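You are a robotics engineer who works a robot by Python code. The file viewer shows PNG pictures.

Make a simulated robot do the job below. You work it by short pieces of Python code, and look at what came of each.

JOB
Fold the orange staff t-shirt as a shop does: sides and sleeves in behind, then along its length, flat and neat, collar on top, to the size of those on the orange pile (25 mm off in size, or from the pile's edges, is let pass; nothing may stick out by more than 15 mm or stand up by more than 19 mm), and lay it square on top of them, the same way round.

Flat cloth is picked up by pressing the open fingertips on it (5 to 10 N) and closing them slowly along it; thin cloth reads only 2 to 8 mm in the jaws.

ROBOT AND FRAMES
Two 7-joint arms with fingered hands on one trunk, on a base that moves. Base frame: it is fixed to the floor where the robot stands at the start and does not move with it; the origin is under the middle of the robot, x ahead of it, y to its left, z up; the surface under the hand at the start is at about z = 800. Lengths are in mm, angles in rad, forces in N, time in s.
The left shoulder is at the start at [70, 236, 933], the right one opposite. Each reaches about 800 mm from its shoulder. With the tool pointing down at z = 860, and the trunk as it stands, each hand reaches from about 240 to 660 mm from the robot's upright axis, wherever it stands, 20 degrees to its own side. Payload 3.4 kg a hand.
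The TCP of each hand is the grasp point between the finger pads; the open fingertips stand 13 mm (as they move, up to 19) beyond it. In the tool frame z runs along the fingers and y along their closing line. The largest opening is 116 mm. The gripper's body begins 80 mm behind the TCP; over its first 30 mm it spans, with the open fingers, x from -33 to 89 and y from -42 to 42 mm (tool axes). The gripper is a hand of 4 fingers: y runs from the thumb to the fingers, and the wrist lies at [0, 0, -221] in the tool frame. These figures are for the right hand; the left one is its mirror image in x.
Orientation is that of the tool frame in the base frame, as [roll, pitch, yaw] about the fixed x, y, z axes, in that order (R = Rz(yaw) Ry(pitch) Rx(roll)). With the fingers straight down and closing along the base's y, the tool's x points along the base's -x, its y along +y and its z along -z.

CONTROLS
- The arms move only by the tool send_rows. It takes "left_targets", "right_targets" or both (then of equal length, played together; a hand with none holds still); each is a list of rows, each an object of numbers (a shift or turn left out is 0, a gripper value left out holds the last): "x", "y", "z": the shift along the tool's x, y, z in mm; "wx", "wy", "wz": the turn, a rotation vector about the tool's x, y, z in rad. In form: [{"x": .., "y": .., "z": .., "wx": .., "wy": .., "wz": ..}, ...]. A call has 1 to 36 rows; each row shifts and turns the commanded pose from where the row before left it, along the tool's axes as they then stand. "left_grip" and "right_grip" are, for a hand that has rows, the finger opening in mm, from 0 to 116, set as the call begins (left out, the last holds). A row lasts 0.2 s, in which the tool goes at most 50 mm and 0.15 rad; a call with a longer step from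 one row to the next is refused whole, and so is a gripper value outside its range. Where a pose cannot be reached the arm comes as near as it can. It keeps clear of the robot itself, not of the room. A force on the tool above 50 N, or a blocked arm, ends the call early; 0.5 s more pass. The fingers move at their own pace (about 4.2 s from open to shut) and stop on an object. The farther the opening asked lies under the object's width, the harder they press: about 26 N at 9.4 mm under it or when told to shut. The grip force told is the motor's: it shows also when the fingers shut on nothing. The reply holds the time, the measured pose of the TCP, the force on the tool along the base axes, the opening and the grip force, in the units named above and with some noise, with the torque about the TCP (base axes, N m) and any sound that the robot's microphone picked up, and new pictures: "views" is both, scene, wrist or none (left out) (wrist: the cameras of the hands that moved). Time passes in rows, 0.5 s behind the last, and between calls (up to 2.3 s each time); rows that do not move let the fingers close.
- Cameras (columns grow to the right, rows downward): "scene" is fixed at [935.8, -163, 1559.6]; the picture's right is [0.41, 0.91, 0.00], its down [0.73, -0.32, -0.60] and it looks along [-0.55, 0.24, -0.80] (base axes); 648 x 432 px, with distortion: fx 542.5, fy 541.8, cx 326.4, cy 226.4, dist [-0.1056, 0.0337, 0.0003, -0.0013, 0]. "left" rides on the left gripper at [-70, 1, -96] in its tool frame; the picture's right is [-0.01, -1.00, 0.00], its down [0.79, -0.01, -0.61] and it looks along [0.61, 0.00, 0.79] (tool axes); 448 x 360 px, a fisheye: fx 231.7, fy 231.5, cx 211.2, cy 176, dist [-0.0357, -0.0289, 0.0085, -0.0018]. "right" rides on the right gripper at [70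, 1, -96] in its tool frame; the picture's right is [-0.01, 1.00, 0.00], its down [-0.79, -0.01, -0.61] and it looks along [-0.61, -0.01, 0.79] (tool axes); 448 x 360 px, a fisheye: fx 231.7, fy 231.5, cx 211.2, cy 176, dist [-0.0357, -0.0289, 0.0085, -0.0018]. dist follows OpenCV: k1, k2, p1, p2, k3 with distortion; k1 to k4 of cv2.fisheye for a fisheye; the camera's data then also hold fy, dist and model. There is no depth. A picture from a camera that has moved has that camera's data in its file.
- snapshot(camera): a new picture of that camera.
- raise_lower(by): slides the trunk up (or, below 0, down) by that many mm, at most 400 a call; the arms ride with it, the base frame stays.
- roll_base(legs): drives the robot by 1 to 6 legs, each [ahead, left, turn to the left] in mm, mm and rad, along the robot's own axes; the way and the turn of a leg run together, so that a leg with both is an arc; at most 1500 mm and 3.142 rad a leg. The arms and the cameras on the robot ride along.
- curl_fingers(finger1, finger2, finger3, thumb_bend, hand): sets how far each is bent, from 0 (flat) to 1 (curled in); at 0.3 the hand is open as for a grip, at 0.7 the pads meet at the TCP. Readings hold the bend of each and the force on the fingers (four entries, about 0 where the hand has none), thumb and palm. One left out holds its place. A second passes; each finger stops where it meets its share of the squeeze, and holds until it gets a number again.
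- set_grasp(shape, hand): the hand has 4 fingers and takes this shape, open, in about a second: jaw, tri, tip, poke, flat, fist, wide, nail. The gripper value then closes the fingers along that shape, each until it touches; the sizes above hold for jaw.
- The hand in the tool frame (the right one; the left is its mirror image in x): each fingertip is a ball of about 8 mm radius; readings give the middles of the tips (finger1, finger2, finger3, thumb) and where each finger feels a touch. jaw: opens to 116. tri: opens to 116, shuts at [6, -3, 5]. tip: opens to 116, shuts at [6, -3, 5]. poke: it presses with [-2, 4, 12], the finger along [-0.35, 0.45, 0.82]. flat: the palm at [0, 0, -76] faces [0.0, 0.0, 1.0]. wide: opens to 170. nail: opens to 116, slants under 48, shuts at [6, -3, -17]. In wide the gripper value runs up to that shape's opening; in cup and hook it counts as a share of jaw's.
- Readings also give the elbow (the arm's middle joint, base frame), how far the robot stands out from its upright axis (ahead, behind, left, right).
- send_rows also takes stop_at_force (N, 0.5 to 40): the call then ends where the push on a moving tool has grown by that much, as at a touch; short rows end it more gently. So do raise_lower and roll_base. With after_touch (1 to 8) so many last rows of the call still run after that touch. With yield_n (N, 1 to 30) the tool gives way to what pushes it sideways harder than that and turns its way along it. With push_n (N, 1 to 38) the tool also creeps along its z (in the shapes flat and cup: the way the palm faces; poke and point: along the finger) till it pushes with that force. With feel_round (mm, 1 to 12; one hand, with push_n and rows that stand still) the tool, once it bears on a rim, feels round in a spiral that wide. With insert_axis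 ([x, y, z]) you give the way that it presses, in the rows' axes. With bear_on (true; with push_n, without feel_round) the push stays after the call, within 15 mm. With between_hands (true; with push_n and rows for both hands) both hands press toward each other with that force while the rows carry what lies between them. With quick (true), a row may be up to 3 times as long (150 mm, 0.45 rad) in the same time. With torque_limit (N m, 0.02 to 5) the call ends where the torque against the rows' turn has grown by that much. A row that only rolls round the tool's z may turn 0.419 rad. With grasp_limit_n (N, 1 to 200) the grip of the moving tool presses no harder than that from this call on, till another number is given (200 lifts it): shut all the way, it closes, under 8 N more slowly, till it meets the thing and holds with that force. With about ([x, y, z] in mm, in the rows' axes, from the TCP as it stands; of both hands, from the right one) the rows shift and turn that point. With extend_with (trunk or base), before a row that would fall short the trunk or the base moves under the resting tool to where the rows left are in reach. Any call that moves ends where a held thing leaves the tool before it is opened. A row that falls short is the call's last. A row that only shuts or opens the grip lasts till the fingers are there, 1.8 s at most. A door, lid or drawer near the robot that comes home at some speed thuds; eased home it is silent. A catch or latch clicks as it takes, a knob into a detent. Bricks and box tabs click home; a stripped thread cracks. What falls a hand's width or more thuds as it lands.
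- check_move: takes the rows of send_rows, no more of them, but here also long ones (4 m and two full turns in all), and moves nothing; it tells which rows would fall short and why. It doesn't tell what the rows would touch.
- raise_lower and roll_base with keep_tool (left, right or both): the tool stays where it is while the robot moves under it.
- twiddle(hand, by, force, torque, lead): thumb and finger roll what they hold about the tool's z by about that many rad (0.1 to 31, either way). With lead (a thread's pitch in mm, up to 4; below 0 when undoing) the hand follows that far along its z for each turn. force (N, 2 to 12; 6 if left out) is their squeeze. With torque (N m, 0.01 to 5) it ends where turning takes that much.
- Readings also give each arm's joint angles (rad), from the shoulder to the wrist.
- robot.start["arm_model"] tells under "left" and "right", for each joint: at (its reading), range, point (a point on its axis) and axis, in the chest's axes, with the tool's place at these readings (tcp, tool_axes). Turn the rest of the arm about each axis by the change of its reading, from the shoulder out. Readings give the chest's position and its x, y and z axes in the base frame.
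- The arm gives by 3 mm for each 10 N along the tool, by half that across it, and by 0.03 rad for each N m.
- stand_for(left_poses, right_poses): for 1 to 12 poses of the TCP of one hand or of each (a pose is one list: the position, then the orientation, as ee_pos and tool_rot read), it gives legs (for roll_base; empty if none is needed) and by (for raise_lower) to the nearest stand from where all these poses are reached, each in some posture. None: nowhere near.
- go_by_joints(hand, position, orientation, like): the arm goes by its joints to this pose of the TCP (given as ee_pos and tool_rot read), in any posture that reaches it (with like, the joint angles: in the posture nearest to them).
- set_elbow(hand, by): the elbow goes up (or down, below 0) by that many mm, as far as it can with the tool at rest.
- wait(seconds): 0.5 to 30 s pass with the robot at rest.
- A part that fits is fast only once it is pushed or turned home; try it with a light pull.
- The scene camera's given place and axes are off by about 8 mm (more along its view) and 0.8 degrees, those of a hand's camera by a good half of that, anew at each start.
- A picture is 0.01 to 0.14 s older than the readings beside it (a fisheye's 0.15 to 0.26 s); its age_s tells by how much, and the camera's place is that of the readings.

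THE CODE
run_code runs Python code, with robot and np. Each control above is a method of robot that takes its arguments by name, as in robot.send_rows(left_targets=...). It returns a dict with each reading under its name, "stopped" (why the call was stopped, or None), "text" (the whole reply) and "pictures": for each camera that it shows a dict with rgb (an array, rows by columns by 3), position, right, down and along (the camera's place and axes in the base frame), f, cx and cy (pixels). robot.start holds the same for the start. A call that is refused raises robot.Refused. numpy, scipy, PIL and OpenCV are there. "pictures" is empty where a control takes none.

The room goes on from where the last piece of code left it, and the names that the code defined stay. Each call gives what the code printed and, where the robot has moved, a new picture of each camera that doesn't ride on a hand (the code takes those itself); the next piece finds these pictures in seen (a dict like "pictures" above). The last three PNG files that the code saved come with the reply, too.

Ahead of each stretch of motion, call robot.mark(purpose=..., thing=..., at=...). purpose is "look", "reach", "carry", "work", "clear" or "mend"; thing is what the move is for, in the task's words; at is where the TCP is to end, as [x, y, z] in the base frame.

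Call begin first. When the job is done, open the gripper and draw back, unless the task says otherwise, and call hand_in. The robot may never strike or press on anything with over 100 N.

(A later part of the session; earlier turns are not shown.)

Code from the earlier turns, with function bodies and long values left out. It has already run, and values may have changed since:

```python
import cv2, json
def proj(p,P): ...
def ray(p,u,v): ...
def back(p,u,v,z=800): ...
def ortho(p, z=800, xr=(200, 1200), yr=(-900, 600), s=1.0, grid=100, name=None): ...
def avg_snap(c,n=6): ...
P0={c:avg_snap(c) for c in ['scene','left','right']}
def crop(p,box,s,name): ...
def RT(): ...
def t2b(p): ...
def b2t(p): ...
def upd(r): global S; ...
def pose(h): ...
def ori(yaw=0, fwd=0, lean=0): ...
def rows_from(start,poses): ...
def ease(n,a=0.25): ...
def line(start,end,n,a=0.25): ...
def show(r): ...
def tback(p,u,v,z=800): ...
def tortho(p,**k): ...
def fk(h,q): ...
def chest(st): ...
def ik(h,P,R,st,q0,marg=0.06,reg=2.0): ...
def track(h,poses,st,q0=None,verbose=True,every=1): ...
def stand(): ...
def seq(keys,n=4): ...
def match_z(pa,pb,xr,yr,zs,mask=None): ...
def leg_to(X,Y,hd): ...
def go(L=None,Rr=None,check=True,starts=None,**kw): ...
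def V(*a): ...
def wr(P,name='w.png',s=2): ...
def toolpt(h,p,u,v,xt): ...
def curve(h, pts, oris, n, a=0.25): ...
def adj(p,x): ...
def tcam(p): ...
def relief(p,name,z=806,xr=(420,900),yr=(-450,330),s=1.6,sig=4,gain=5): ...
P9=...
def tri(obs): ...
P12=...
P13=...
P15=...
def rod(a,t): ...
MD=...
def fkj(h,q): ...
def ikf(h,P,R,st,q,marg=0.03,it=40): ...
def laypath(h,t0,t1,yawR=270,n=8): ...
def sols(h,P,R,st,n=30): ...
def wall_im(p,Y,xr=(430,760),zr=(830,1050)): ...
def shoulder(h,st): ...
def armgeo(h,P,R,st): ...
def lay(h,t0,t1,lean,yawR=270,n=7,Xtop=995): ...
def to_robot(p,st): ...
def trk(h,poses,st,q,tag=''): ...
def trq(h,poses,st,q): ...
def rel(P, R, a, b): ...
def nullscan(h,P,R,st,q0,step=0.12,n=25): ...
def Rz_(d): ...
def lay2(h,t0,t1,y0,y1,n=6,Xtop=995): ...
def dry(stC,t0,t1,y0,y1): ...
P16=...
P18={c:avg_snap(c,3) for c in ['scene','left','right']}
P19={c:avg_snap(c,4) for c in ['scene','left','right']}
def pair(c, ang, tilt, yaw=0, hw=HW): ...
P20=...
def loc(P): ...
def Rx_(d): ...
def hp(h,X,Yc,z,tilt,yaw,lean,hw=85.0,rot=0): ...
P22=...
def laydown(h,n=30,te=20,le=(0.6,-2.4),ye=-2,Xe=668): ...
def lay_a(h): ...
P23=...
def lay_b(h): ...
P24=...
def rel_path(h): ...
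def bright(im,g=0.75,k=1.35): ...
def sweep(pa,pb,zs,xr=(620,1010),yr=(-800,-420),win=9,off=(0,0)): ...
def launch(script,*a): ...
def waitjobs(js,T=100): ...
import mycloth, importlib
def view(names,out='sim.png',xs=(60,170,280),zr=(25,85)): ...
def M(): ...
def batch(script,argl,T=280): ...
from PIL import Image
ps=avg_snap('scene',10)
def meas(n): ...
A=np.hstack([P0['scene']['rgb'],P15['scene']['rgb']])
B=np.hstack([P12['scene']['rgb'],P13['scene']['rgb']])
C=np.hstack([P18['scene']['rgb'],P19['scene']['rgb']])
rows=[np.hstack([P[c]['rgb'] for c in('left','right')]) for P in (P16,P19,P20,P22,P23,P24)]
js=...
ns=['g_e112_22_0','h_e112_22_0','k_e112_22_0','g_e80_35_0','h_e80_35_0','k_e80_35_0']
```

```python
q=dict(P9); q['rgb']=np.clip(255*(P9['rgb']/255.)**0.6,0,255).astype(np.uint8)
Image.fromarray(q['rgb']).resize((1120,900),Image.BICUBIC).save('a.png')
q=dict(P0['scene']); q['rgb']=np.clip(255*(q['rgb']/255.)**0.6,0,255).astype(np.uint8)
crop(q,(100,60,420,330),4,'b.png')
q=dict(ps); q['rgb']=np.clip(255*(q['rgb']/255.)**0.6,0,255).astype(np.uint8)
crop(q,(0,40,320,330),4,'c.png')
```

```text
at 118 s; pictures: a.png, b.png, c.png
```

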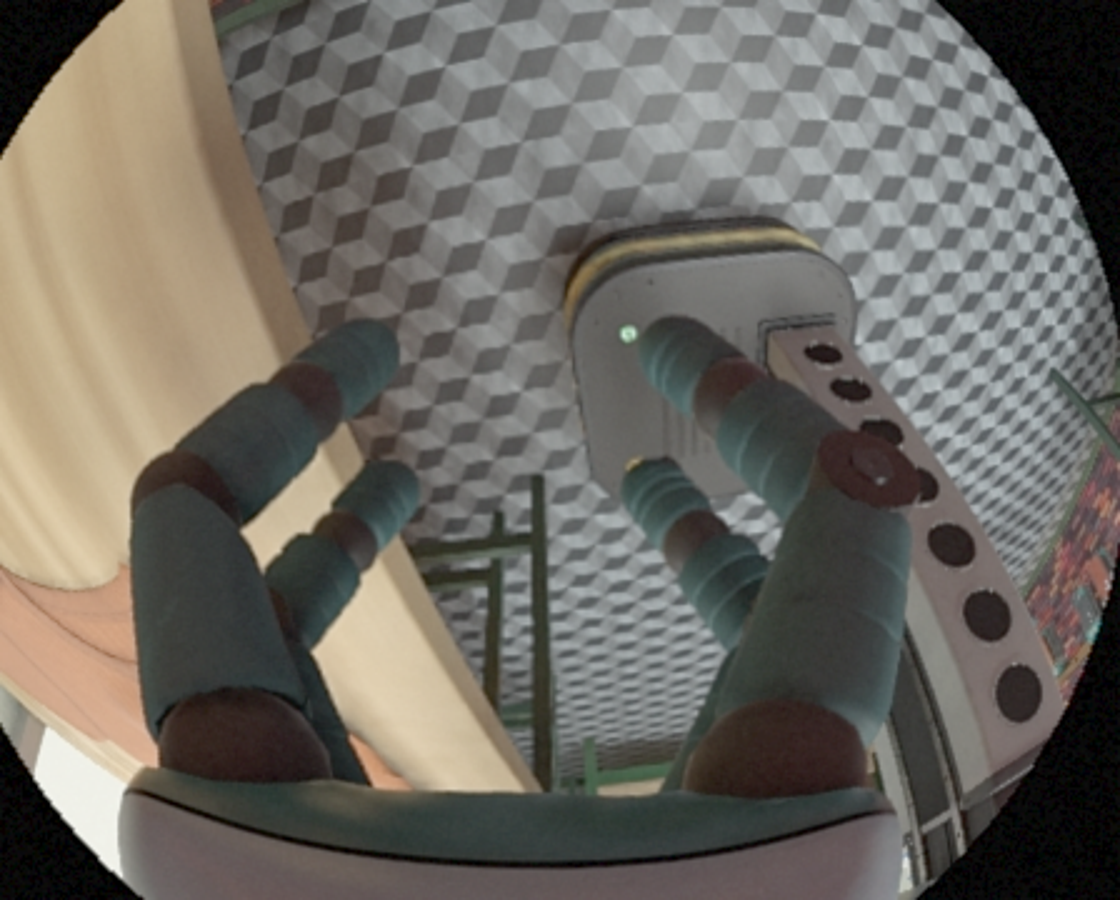

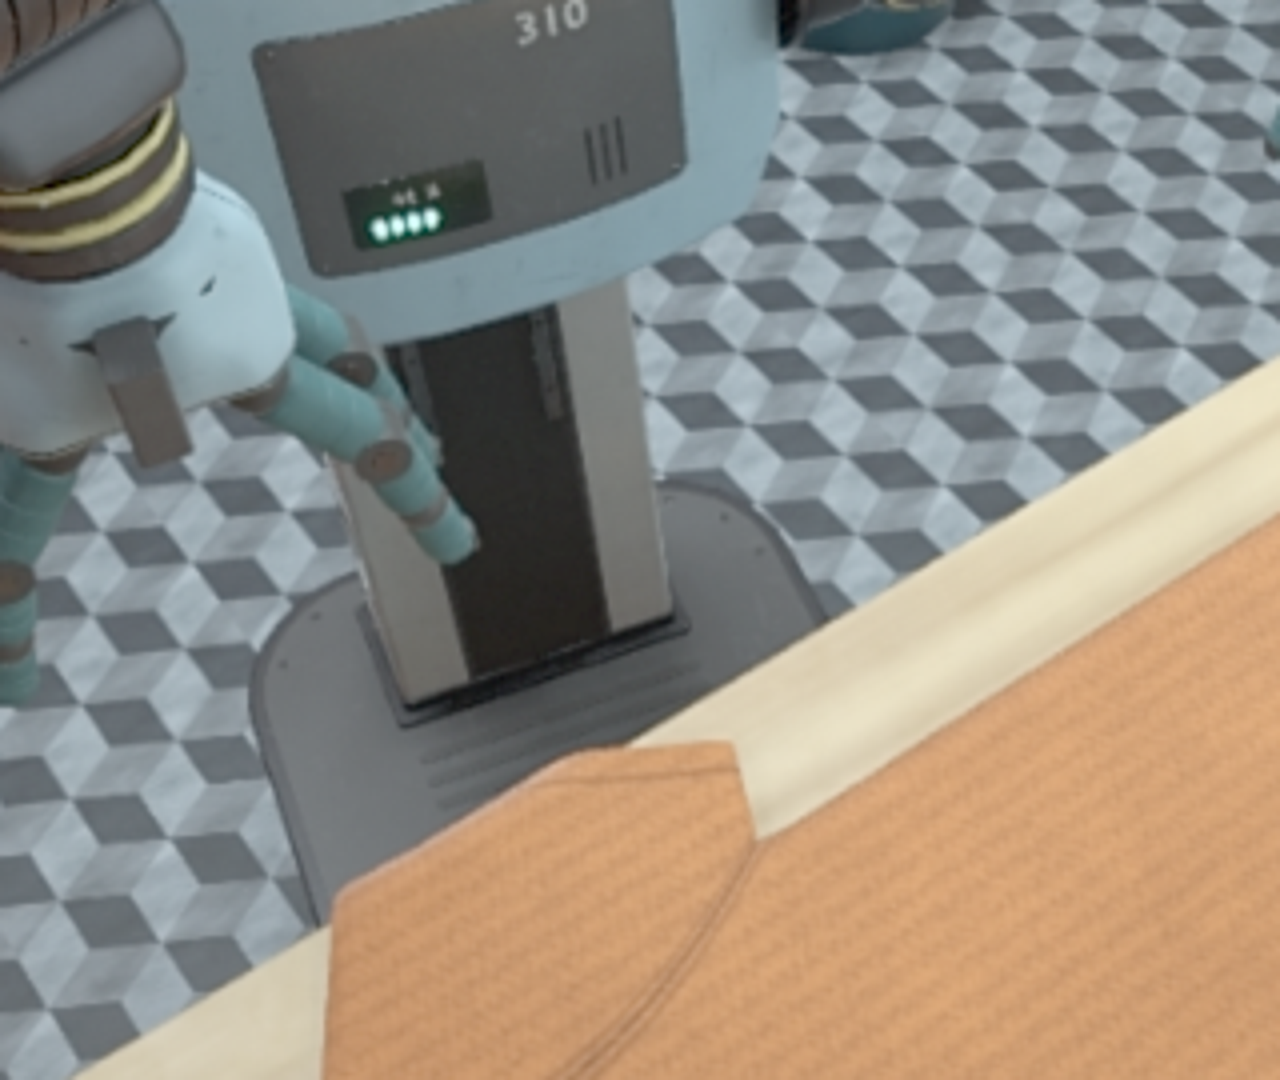

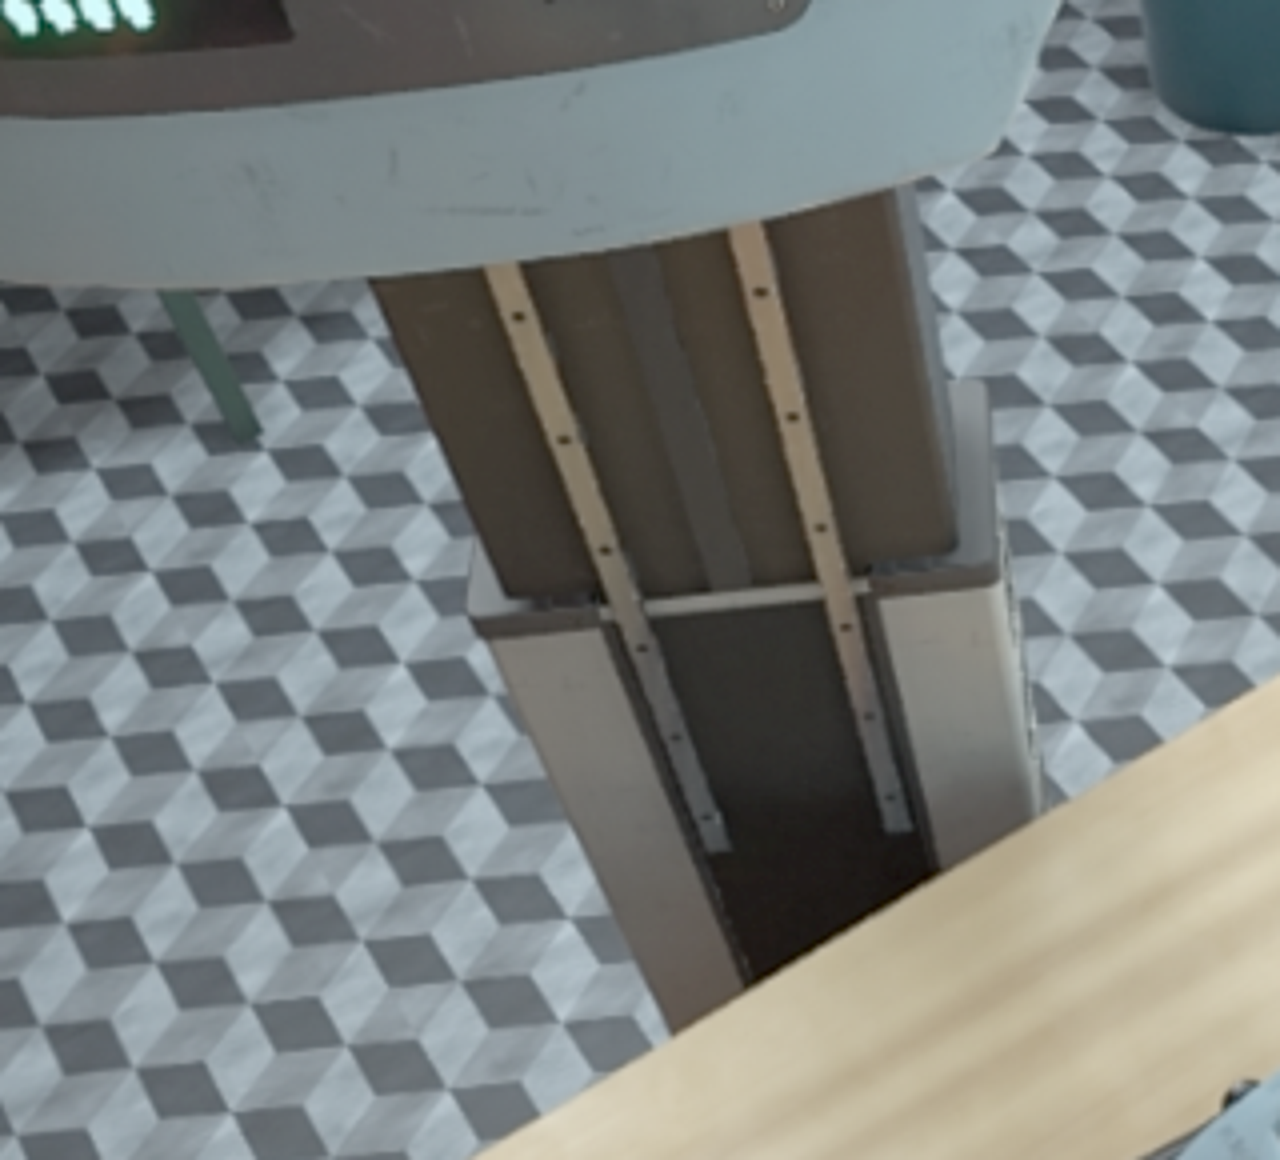

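```python
def inrob(P,st):
    c,Rz=chest(st); q=Rz.T@(P-np.array([st[0],st[1],0])); return q.round()
st0=(0,0,-13.2,933); stN=stand()
for z in (150,200,250,300): print('col bottom',z,[inrob(tback(P0['scene'],u,v,z),st0) for u,v in[(202,236.25),(268,215.5)]],'base',[inrob(tback(P0['scene'],100+u/4,60+v/4,z),st0) for u,v in[(315,920),(255,720),(830,615),(700,482)]])
for z in (750,800,850,900): print('col top',z,[inrob(tback(ps,u,v,z),stN) for u,v in[(117.5,193.75),(249.5,180)]])
print('leg foot',tback(P9,537/2.5,478/2.5,0).round(),tback(P9,498/2.5,513/2.5,0).round())
for z in (0,100,200): print('base P9',z,[inrob(tback(P9,u/2.5,v/2.5,z),(108,-52,0,1113)) for u,v in[(567,300),(580,400),(593,480),(660,225),(760,217)]])
# chest bottom edge: same corner of the panel in two pictures, in the chest's frame
def tri_chest(obs):
    A=np.zeros((3,3));b=np.zeros(3)
    for p,u,v,st in obs:
        q=tcam(p); c,Rz=chest(st); w=Rz.T@ray(q,u,v); o=Rz.T@(q['position']-c); M_=np.eye(3)-np.outer(w,w); A+=M_; b+=M_@o
    return np.linalg.solve(A,b).round()
print('panel corner',tri_chest([(P0['scene'],100+682/4,60+170/4,st0),(ps,803/4,40+8/4,stN)]))
print('chest lower corner',tri_chest([(P0['scene'],100+745/4,60+222/4,st0),(ps,995/4,40+150/4,stN)]))
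print(MD['left']['rg'].round(2).tolist(),MD['right']['rg'].round(2).tolist())
```

```text
col bottom 150 [array([-141.,  -95.,  150.]), array([-132.,  129.,  150.])] base [array([  23., -217.,  150.]), array([-178., -213.,  150.]), array([-85., 250., 150.]), array([-267.,  205.,  150.])]
col bottom 200 [array([-102.,  -97.,  200.]), array([-94., 119., 200.])] base [array([  55., -215.,  200.]), array([-138., -211.,  200.]), array([-49., 236., 200.]), array([-224.,  193.,  200.])]
col bottom 250 [array([-64., -99., 250.]), array([-56., 109., 250.])] base [array([  88., -213.,  250.]), array([ -98., -208.,  250.]), array([-12., 222., 250.]), array([-181.,  180.,  250.])]
col bottom 300 [array([ -25., -102.,  300.]), array([-18.,  99., 300.])] base [array([ 121., -211.,  300.]), array([ -58., -206.,  300.]), array([ 24., 207., 300.]), array([-138.,  167.,  300.])]
col top 750 [array([-199., -161.,  750.]), array([-197.,  102.,  750.])]
col top 800 [array([-153., -141.,  800.]), array([-152.,  105.,  800.])]
col top 850 [array([-108., -122.,  850.]), array([-107.,  108.,  850.])]
col top 900 [array([ -62., -103.,  900.]), array([-61., 111., 900.])]
leg foot [450. 265.   0.] [555. 352.   0.]
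base P9 0 [array([218., -76.,   0.]), array([225., 137.,   0.]), array([225., 346.,   0.]), array([  41., -190.,    0.]), array([-142., -187.,    0.])]
base P9 100 [array([ 217., -120.,  100.]), array([224.,  70., 100.]), array([223., 257., 100.]), array([  59., -222.,  100.]), array([-104., -220.,  100.])]
base P9 200 [array([ 216., -164.,  200.]), array([222.,   3., 200.]), array([222., 167., 200.]), array([  77., -254.,  200.]), array([ -66., -252.,  200.])]
panel corner [112. 100. -99.]
chest lower corner [ 100.  136. -154.]
[[-1.15, 2.97], [-0.4, 2.57], [-2.57, 2.57], [0.03, 2.51], [-2.86, 2.86], [-2.01, 2.01], [-3.0, 3.0]] [[-1.15, 2.97], [-0.4, 2.57], [-2.57, 2.57], [0.03, 2.51], [-2.86, 2.86], [-2.01, 2.01], [-3.0, 3.0]]
at 118 s; pictures: none, as the robot has not moved
```

```python
src=open('mycloth.py').read()
if 'caps' not in src:
    src=src.replace("            y=x+dt*(v+dt*f)\n","""            if getattr(s,'caps',None) is not None:
                if it%15==0:
                    A0,B0=s.caps(it/n);A1,B1=s.caps(min(1,(it+15)/n));VA=(A1-A0)/(15*dt);E_=B0-A0
                    tt=np.clip(np.einsum('ncj,cj->nc',x[:,None]-A0,E_)/dot(E_,E_),0,1);dd=np.linalg.norm(x[:,None]-A0-tt[...,None]*E_,axis=2);ci=dd.argmin(1);vi=np.where(dd.min(1)<17)[0];ci=ci[vi]
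                    if gi is not None: kk=~np.isin(vi,gi);vi=vi[kk];ci=ci[kk]
                if len(vi):
                    q=x[vi]-A0[ci]-VA[ci]*dt*(it%15);e=E_[ci];q=q-e*np.clip(dot(q,e)/dot(e,e),0,1)[:,None];d=np.sqrt(dot(q,q))+1e-9;st_=s.cfr[vi]
                    f[vi]+=s.contact(10.-d,q/d[:,None],v[vi]-VA[ci],st_,0.9,k);s.cfr[vi]=st_
            y=x+dt*(v+dt*f)
""").replace("def save(c,n): c.balls=None;","def save(c,n): c.balls=None;c.caps=None;")
    src+='''
def fingers(P,R,w):
    # R: columns = closing axis, pair axis, up (toward the wrist); P: middle of the tips
    A=[];B=[]
    for a in(-1,1):
        for b in(-19,19):
            t=np.array([a*(8+w/2),b,0]);j=np.array([a*(43+w/4),b,33]);p=np.array([a*35,b,81]);A+=[t,j];B+=[j,p]
    return np.asarray(P)+np.array(A)@R.T,np.asarray(P)+np.array(B)@R.T
def Rt(tilt,lean=0): return (Ro.from_euler('x',lean,degrees=True)*Ro.from_euler('y',-tilt,degrees=True)).as_matrix()
'''
    open('mycloth.py','w').write(src)
open('job10.py','w').write('''
import sys,time
from mycloth import *
tag=sys.argv[1];uc,half,tl,zr,dx=map(float,sys.argv[2:7]);gy=80
c=load(tag+'_pk');v,u=c.U.T;fl=abs(v)>136;n='%s_p%g_%g_%g_%g_%g'%(tag,uc,half,tl,zr,dx);c.cfr=np.zeros((c.N,3))
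lay=[~fl&(u<358),(v>136)&(u<358),(v<-136)&(u<358),fl&(u>358),~fl&(u>358)];X=358-uc
hs=[Hand(c,(X,y,12),half,lay,15) for y in(gy,-gy)]
def setc(a,b):
    a=np.array(a,float);b=np.array(b,float)
    def caps(t):
        p=a+(b-a)*(0.5*t+0.5*smooth(t));F=[fingers((p[0],y,p[1]),Rt(p[2]),p[3]) for y in(gy,-gy)];return np.vstack([f[0] for f in F]),np.vstack([f[1] for f in F])
    c.caps=caps
def held(K):
    for (T,b),(_,a) in zip(K[1:],K[:-1]):
        setc((a[0],a[1]+4,a[3],22),(b[0],b[1]+4,b[3],22));move(c,hs,T,a,b)
path(c,hs,[(0,(X,12,0,0,0,0)),(0.7,(X,14,1,0,0,0))])
held([(0,(X,14,1,0,0,0)),(1.0,(X-30,130,1,0,0,0)),(1.4,(60,300,1,0,0,0)),(0.6,(20,370,1,0,0,0)),(0.7,(20,370,1,0,0,0))])
c.box=(np.array([-330+6,-130,-50]),np.array([10-6,130,24]));E=10-X+22
held([(0,(20,370,1,0,0,0)),(0.4,(-5,X+5,1,0,0,0)),(2.0,(E+70,125,1,-tl*.6,0,0)),(0.8,(E+(zr-45)*.5,zr,1,-tl,0,0))])
E+=(zr-45)*.5;save(c,n+'_h')
setc((E,zr+4,-tl,22),(E-dx,zr+6,-tl,46));c.run(1.2);setc((E-dx,zr+6,-tl,46),(E-dx-15,zr+80,-tl,46));c.run(0.8);c.caps=None
c.run(0.7);c.x[:,0]=10-c.x[:,0];c.box=None
c.report(n);save(c,n)
''')
js=batch('job10.py',[('g',45,31,12,58,45),('h',45,31,12,58,45),('k',45,31,12,58,45),('g',55,31,12,58,60),('g',45,31,12,75,20),('h',45,31,12,75,20)])
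waitjobs(js,285)
```

```text
b0.txt 0
g_p45_31_12_58_45 X 31.0 371.0 top edges [(141, -137), (136, -136), (126, -114), (131, -97)] hem 138.0 -134.0 h med/max 46.0 75.0
k_p45_31_12_58_45 X 35.0 371.0 top edges [(132, -139), (132, -139), (131, -134), (129, -133)] hem 134.0 -133.0 h med/max 51.0 64.0
g_p45_31_12_75_20 X 28.0 365.0 top edges [(140, -137), (136, -140), (126, -127), (121, -139)] hem 139.0 -134.0 h med/max 45.0 76.0

b1.txt 0
h_p45_31_12_58_45 X 35.0 371.0 top edges [(135, -136), (131, -112), (125, -126), (132, -128)] hem 133.0 -137.0 h med/max 52.0 83.0
g_p55_31_12_58_60 X 32.0 362.0 top edges [(139, -139), (141, -142), (128, -126), (121, -126)] hem 137.0 -137.0 h med/max 46.0 83.0
h_p45_31_12_75_20 X 33.0 365.0 top edges [(135, -137), (130, -115), (123, -128), (133, -133)] hem 133.0 -136.0 h med/max 52.0 82.0
at 118 s; pictures: none, as the robot has not moved
```

```python
M()
def side(names,ys=(80,20),out='side.png',xr=(-420,60)):
    rows=[]
    for n in names:
        c=mycloth.load(n); ims=[]
        x=c.x.copy()
        if x[:,0].mean()<0: x[:,0]=10-x[:,0]
        for Y in ys:
            s_=np.full((200,800,3),255,np.uint8); P=x[c.T]; d=P[:,:,1]-Y
            for t in np.where((d.min(1)<0)&(d.max(1)>0))[0]:
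                pts=[P[t,i]+(P[t,j]-P[t,i])*d[t,i]/(d[t,i]-d[t,j]) for i,j in[(0,1),(1,2),(2,0)] if d[t,i]*d[t,j]<0]
                v,u=c.Uc[t]; col=((0,0,0) if abs(v)<134 else (220,0,0) if v>0 else (0,0,220)) if u<358 else (0,160,0)
                if len(pts)==2: cv2.line(s_,*[(int(2*p[0]+20),int(199-2*p[2])) for p in pts],col,1)
            cv2.putText(s_,n,(3,12),0,0.45,(0,0,0),1); ims.append(s_)
        rows.append(np.hstack(ims))
    Image.fromarray(np.vstack(rows)).save(out)
ns=['g_p45_31_12_58_45','h_p45_31_12_58_45','k_p45_31_12_58_45','g_p55_31_12_58_60','g_p45_31_12_75_20']
view(ns); side([ns[0]+'_h']+ns)
```

```text
at 118 s; pictures: sim.png, side.png
```

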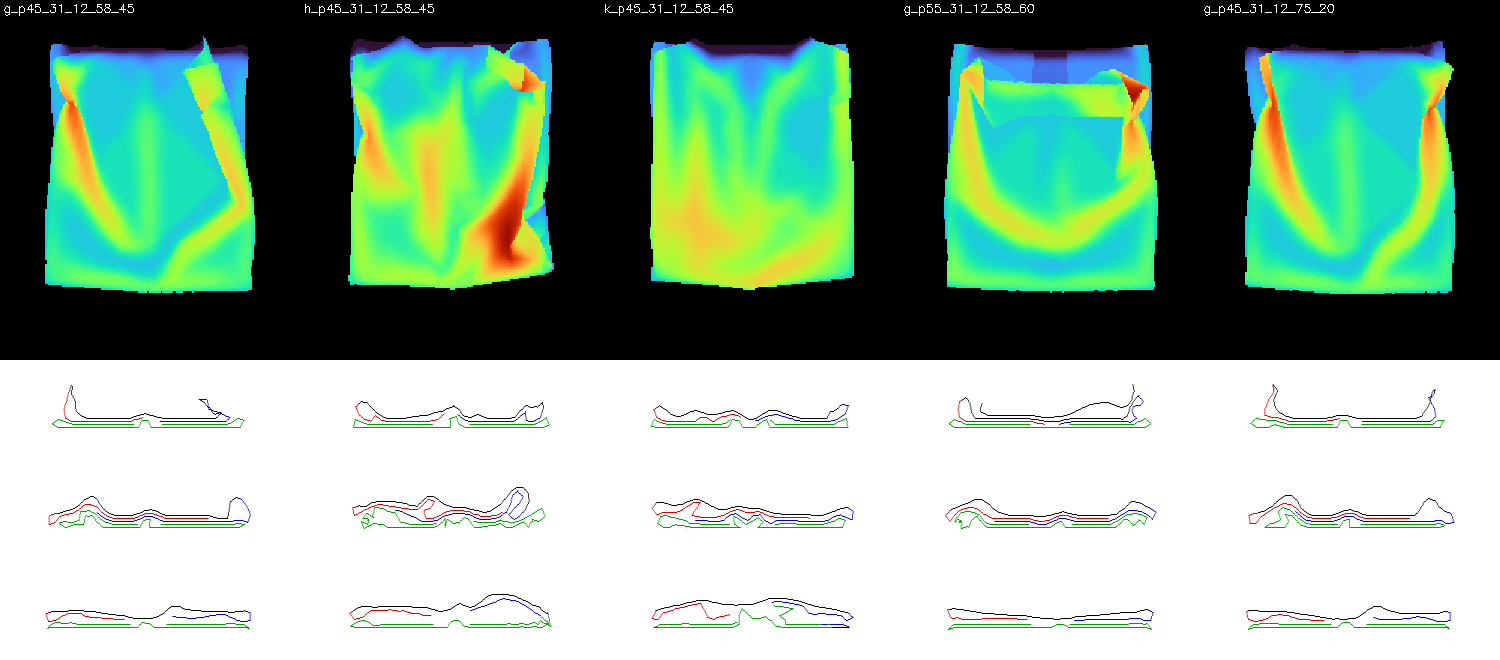

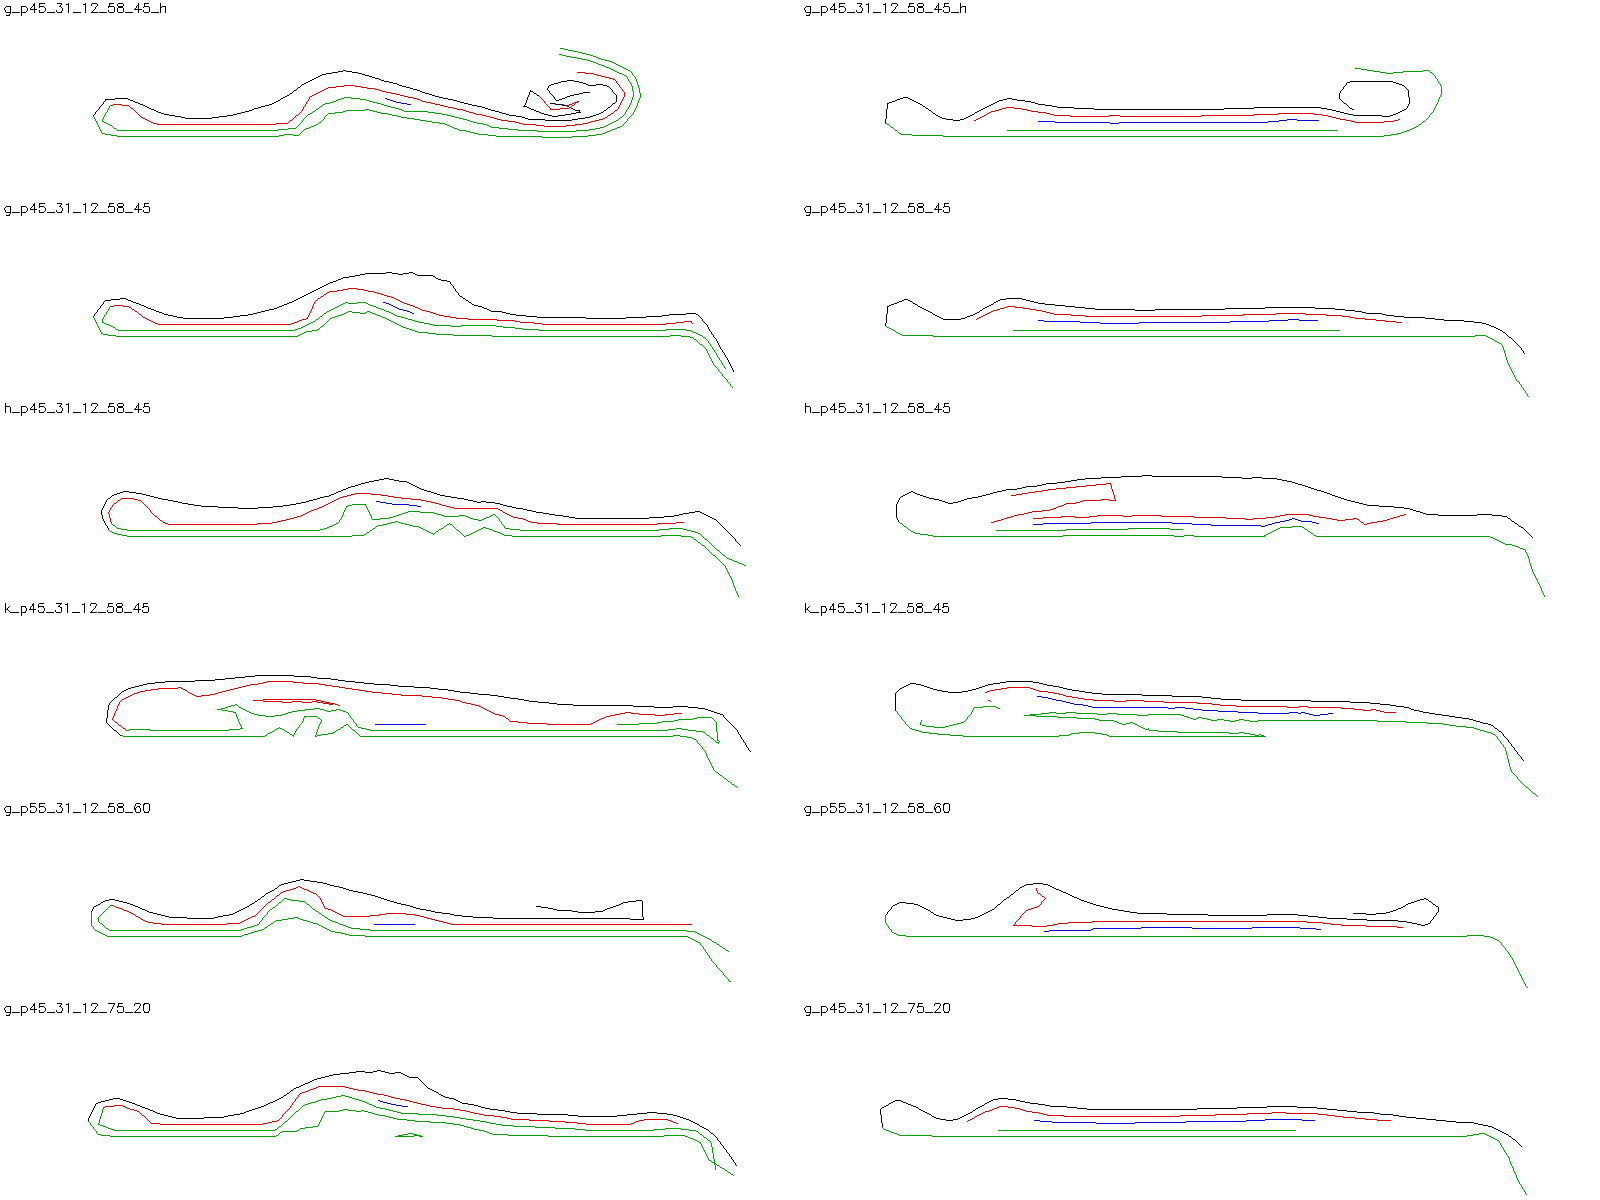

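```python
open('job11.py','w').write('''
import sys,time
from mycloth import *
tag,kind=sys.argv[1:3];X1,d1,d2=map(float,sys.argv[3:6]);c=load(tag+'_laid');v,u=c.U.T;n='%s_%s%g_%g_%g'%(tag,kind,X1,d1,d2)
for sg,d in((-1,d1),(1,d2)):
    idx=[];dz=[]
    for X in(X1-19,X1+19):
        if kind=='cr':
            k=np.where((u<358)&(abs(c.x[:,0]-X)<7)&(sg*v>110))[0];w=sg*c.x[k,1]-0.7*c.x[k,2];va=v[k[w.argmax()]];k=k[abs(v[k]-va)<14];idx+=list(k);dz+=[max(0,38-c.x[k,2].mean())]*len(k)
        else:
            for m in[(u<358)&(abs(v)<134),(u<358)&(sg*v>165)]:
                dd=np.where(m,np.hypot(c.x[:,0]-X,c.x[:,1]-sg*112),1e9);idx.append(dd.argmin());dz.append(0)
        dd=np.where((u<358)&(abs(v)<134),np.hypot(c.x[:,0]-X,c.x[:,1]+sg*65),1e9);idx.append(dd.argmin());dz.append(0)
    idx=np.array(idx);x0=c.x[idx].copy();dz=np.array(dz)[:,None]
    c.run(1.6,lambda t:(idx,x0+np.array([0,-sg*d*smooth(t),0])+dz*np.array([0,0,smooth(2*t)])));c.run(0.7);c.report(n+' step')
save(c,n)
''')
js=batch('job11.py',[(t,k,*a) for k,a in [('cr',(250,45,45)),('in',(230,45,45)),('cr',(210,40,40))] for t in 'gh'])
waitjobs(js,285)
ns=[f'{t}_{k}' for k in('cr250_45_45','in230_45_45','cr210_40_40') for t in 'gh']
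for n in ns: meas(n)
view(ns)
```

```text
b0.txt 0
g_cr250_45_45 step X -12.0 339.0 top edges [(137, -124), (159, -134), (161, -142), (160, -147)] hem 143.0 -157.0 h med/max 42.0 75.0
g_cr250_45_45 step X -14.0 340.0 top edges [(134, -137), (147, -154), (153, -158), (162, -162)] hem 143.0 -151.0 h med/max 42.0 59.0
g_in230_45_45 step X -12.0 338.0 top edges [(137, -122), (159, -125), (161, -129), (161, -131)] hem 140.0 -152.0 h med/max 42.0 74.0
g_in230_45_45 step X -12.0 340.0 top edges [(130, -137), (136, -147), (142, -149), (143, -151)] hem 140.0 -152.0 h med/max 43.0 59.0
g_cr210_40_40 step X -12.0 337.0 top edges [(137, -125), (159, -133), (160, -141), (157, -149)] hem 141.0 -149.0 h med/max 43.0 75.0
g_cr210_40_40 step X -15.0 339.0 top edges [(134, -136), (145, -149), (154, -153), (156, -160)] hem 139.0 -148.0 h med/max 42.0 57.0

b1.txt 0
h_cr250_45_45 step X -11.0 338.0 top edges [(136, -119), (157, -126), (166, -129), (173, -136)] hem 142.0 -149.0 h med/max 44.0 77.0
h_cr250_45_45 step X -14.0 340.0 top edges [(134, -136), (152, -149), (160, -153), (162, -147)] hem 142.0 -153.0 h med/max 43.0 62.0
h_in230_45_45 step X -10.0 341.0 top edges [(136, -117), (158, -124), (167, -124), (174, -127)] hem 142.0 -153.0 h med/max 43.0 81.0
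h_in230_45_45 step X -11.0 339.0 top edges [(130, -135), (144, -144), (146, -145), (150, -147)] hem 140.0 -153.0 h med/max 45.0 68.0
h_cr210_40_40 step X -10.0 338.0 top edges [(136, -119), (156, -130), (164, -131), (169, -140)] hem 142.0 -150.0 h med/max 44.0 81.0
h_cr210_40_40 step X -15.0 340.0 top edges [(133, -135), (152, -146), (159, -151), (159, -156)] hem 142.0 -151.0 h med/max 43.0 63.0

g_cr250_45_45 W max 322 mean 294 L 354 out L/R 16/10 h med 42 p95 +10 max +17
h_cr250_45_45 W max 314 mean 293 L 354 out L/R 12/6 h med 43 p95 +12 max +18
g_in230_45_45 W max 297 mean 281 L 352 out L/R 6/6 h med 42 p95 +10 max +15
h_in230_45_45 W max 305 mean 285 L 349 out L/R 10/8 h med 45 p95 +12 max +22
g_cr210_40_40 W max 313 mean 290 L 354 out L/R 12/12 h med 42 p95 +10 max +14
h_cr210_40_40 W max 313 mean 292 L 354 out L/R 8/10 h med 42 p95 +13 max +20
at 118 s; pictures: sim.png
```

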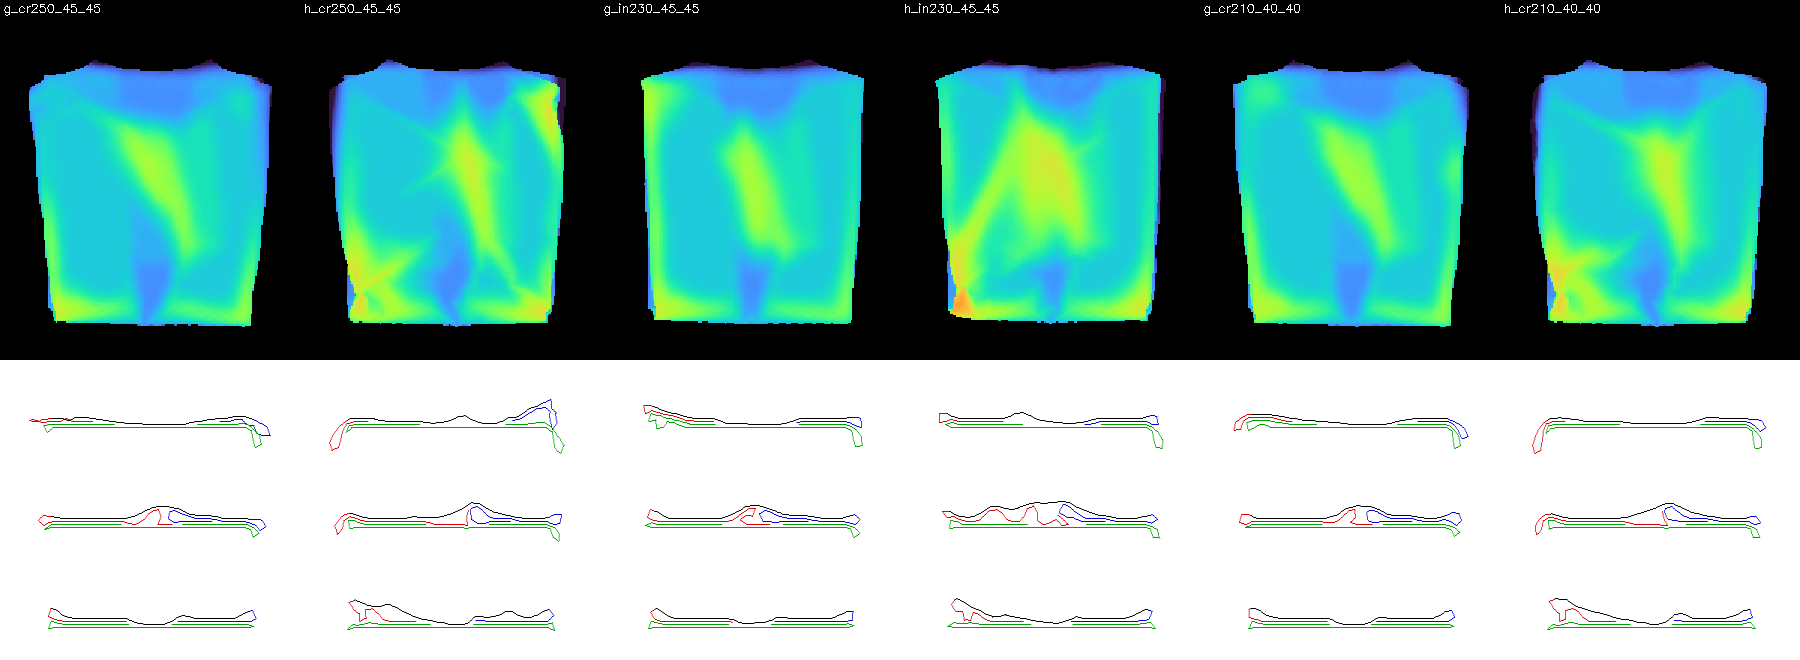

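```python
open('job12.py','w').write('''
import sys,time
from mycloth import *
tag,kind=sys.argv[1:3];X1,yp,d,zl=map(float,sys.argv[3:7]);c=load(tag+'_laid');v,u=c.U.T;n='%s_%s%g_%g_%g_%g'%(tag,kind,X1,yp,d,zl)
idx=[];dy=[];dz=[]
for sg in((1,-1) if kind[0]=='b' else (1,)):
    for X in(X1-19,X1+19):
        for m in[(u<358)&(abs(v)<152),(u<358)&(sg*v>165)]:
            for oy in(0,8):
                dd=np.where(m,np.hypot(c.x[:,0]-X,c.x[:,1]-sg*(yp+oy)),1e9);k=dd.argmin()
                if k not in idx: idx.append(k);dy.append(-sg);dz.append(zl)
idx=np.array(idx);x0=c.x[idx].copy();D=np.zeros((len(idx),3));D[:,1]=dy;Z=np.zeros_like(D);Z[:,2]=dz
c.run(0.3,lambda t:(idx,x0+Z*smooth(t)));c.run(1.6,lambda t:(idx,x0+Z+D*d*smooth(t)));save(c,n+'_h')
c.run(1.2);c.report(n);save(c,n)
''')
L_=[('b',230,112,45,0),('b',230,112,45,14),('b',230,112,70,14),('b',230,128,60,14),('b',200,112,60,14)]
js=batch('job12.py',[(t,*a) for a in L_ for t in 'gh'])
waitjobs(js,285)
ns=['%s_%s%g_%g_%g_%g'%(t,*a) for t in 'g' for a in L_]
view(ns+[ns[2]+'_h'])
```

```text
b0.txt 0
g_b230_112_45_0 X -15.0 342.0 top edges [(132, -135), (141, -149), (142, -154), (137, -155)] hem 142.0 -151.0 h med/max 43.0 60.0
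g_b230_112_45_14 X -14.0 340.0 top edges [(133, -134), (142, -154), (137, -157), (135, -151)] hem 143.0 -152.0 h med/max 43.0 59.0
g_b230_112_70_14 X -12.0 340.0 top edges [(133, -136), (138, -134), (131, -131), (128, -132)] hem 143.0 -153.0 h med/max 45.0 59.0
g_b230_128_60_14 X -13.0 341.0 top edges [(133, -135), (146, -145), (151, -143), (143, -143)] hem 144.0 -152.0 h med/max 44.0 58.0
g_b200_112_60_14 X -13.0 339.0 top edges [(133, -135), (139, -140), (131, -138), (130, -142)] hem 143.0 -152.0 h med/max 44.0 59.0

b1.txt 0
h_b230_112_45_0 X -12.0 338.0 top edges [(126, -134), (135, -142), (133, -147), (127, -149)] hem 138.0 -153.0 h med/max 46.0 71.0
h_b230_112_45_14 X -12.0 339.0 top edges [(130, -135), (135, -139), (134, -140), (134, -141)] hem 140.0 -153.0 h med/max 46.0 68.0
h_b230_112_70_14 X -12.0 339.0 top edges [(133, -135), (134, -135), (129, -131), (127, -131)] hem 140.0 -153.0 h med/max 46.0 62.0
h_b230_128_60_14 X -11.0 339.0 top edges [(130, -136), (138, -152), (141, -155), (141, -150)] hem 141.0 -153.0 h med/max 44.0 68.0
h_b200_112_60_14 X -12.0 338.0 top edges [(133, -135), (136, -139), (134, -137), (134, -136)] hem 141.0 -153.0 h med/max 46.0 64.0
at 118 s; pictures: sim.png
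```

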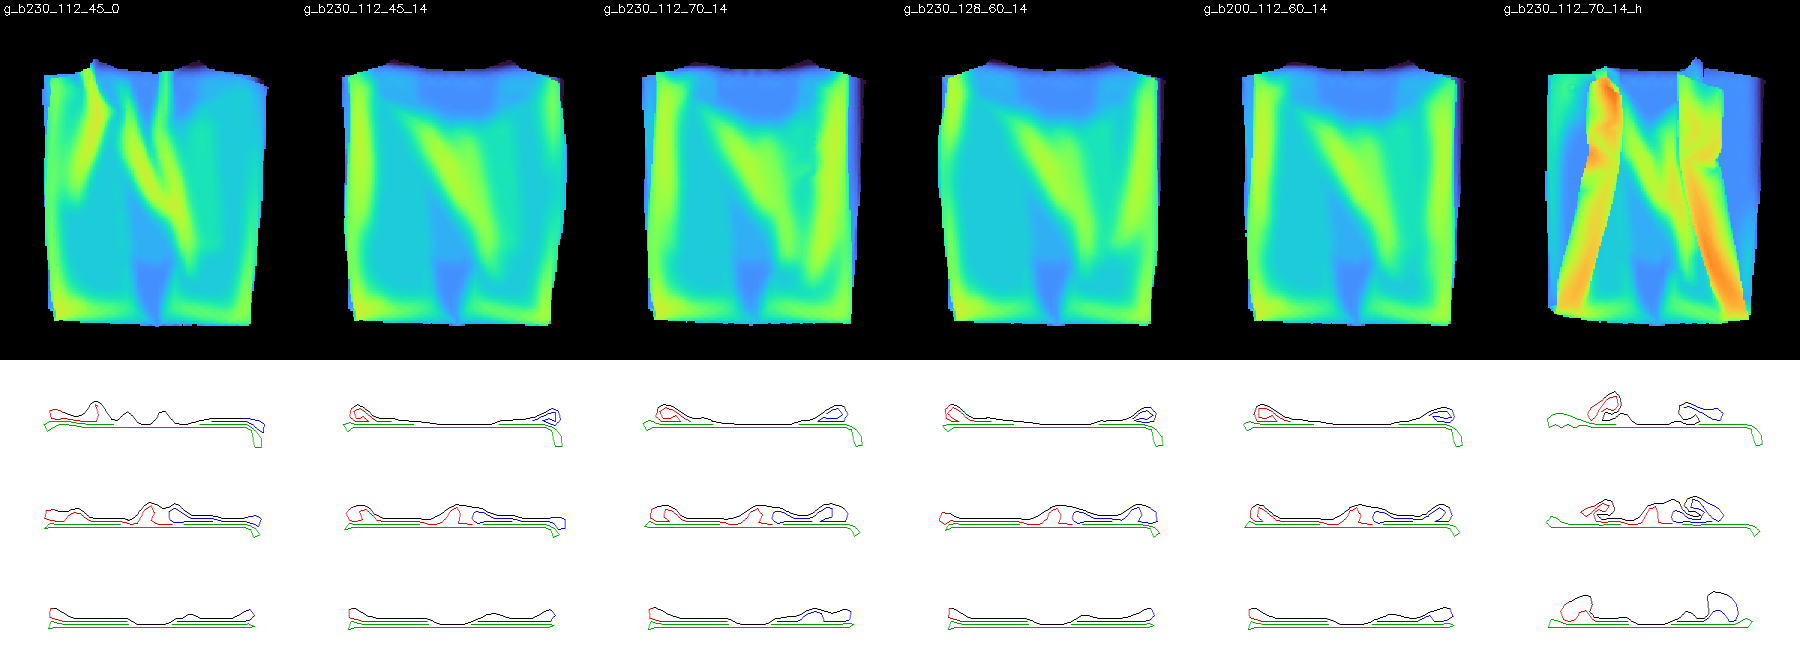

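```python
def secs(names,xs=(280,230,150),out='sec.png',sc=1.6):
    rows=[]
    for n in names:
        c=mycloth.load(n) if isinstance(n,str) else n; ims=[]
        for X in xs:
            s_=np.full((int(85*sc),int(380*sc),3),255,np.uint8); P=c.x[c.T]; d=P[:,:,0]-X
            for t in np.where((d.min(1)<0)&(d.max(1)>0))[0]:
                pts=[P[t,i]+(P[t,j]-P[t,i])*d[t,i]/(d[t,i]-d[t,j]) for i,j in[(0,1),(1,2),(2,0)] if d[t,i]*d[t,j]<0]
                v,u=c.Uc[t]; col=((0,0,0) if abs(v)<134 else (230,150,0) if abs(v)<160 else (220,0,0) if v>0 else (0,0,220)) if u<358 else (0,160,0)
                if len(pts)==2: cv2.line(s_,*[(int(sc*(190-p[1])),int(sc*(90-p[2]))) for p in pts],col,1,cv2.LINE_AA)
            cv2.rectangle(s_,(int(sc*54),int(sc*60)),(int(sc*326),int(sc*90)),(200,200,200),1)
            cv2.putText(s_,f'{n} {X}',(3,12),0,0.45,(0,0,0),1); ims.append(s_)
        rows.append(np.hstack(ims))
    Image.fromarray(np.vstack(rows)).save(out)
secs(['g_laid','g_b230_112_70_14_h','g_b230_112_70_14','h_b230_112_70_14_h','h_b230_112_70_14','g_b200_112_60_14','h_b230_112_45_14','g_b230_128_60_14_h','g_b230_128_60_14'])
```

```text
at 118 s; pictures: sec.png
```

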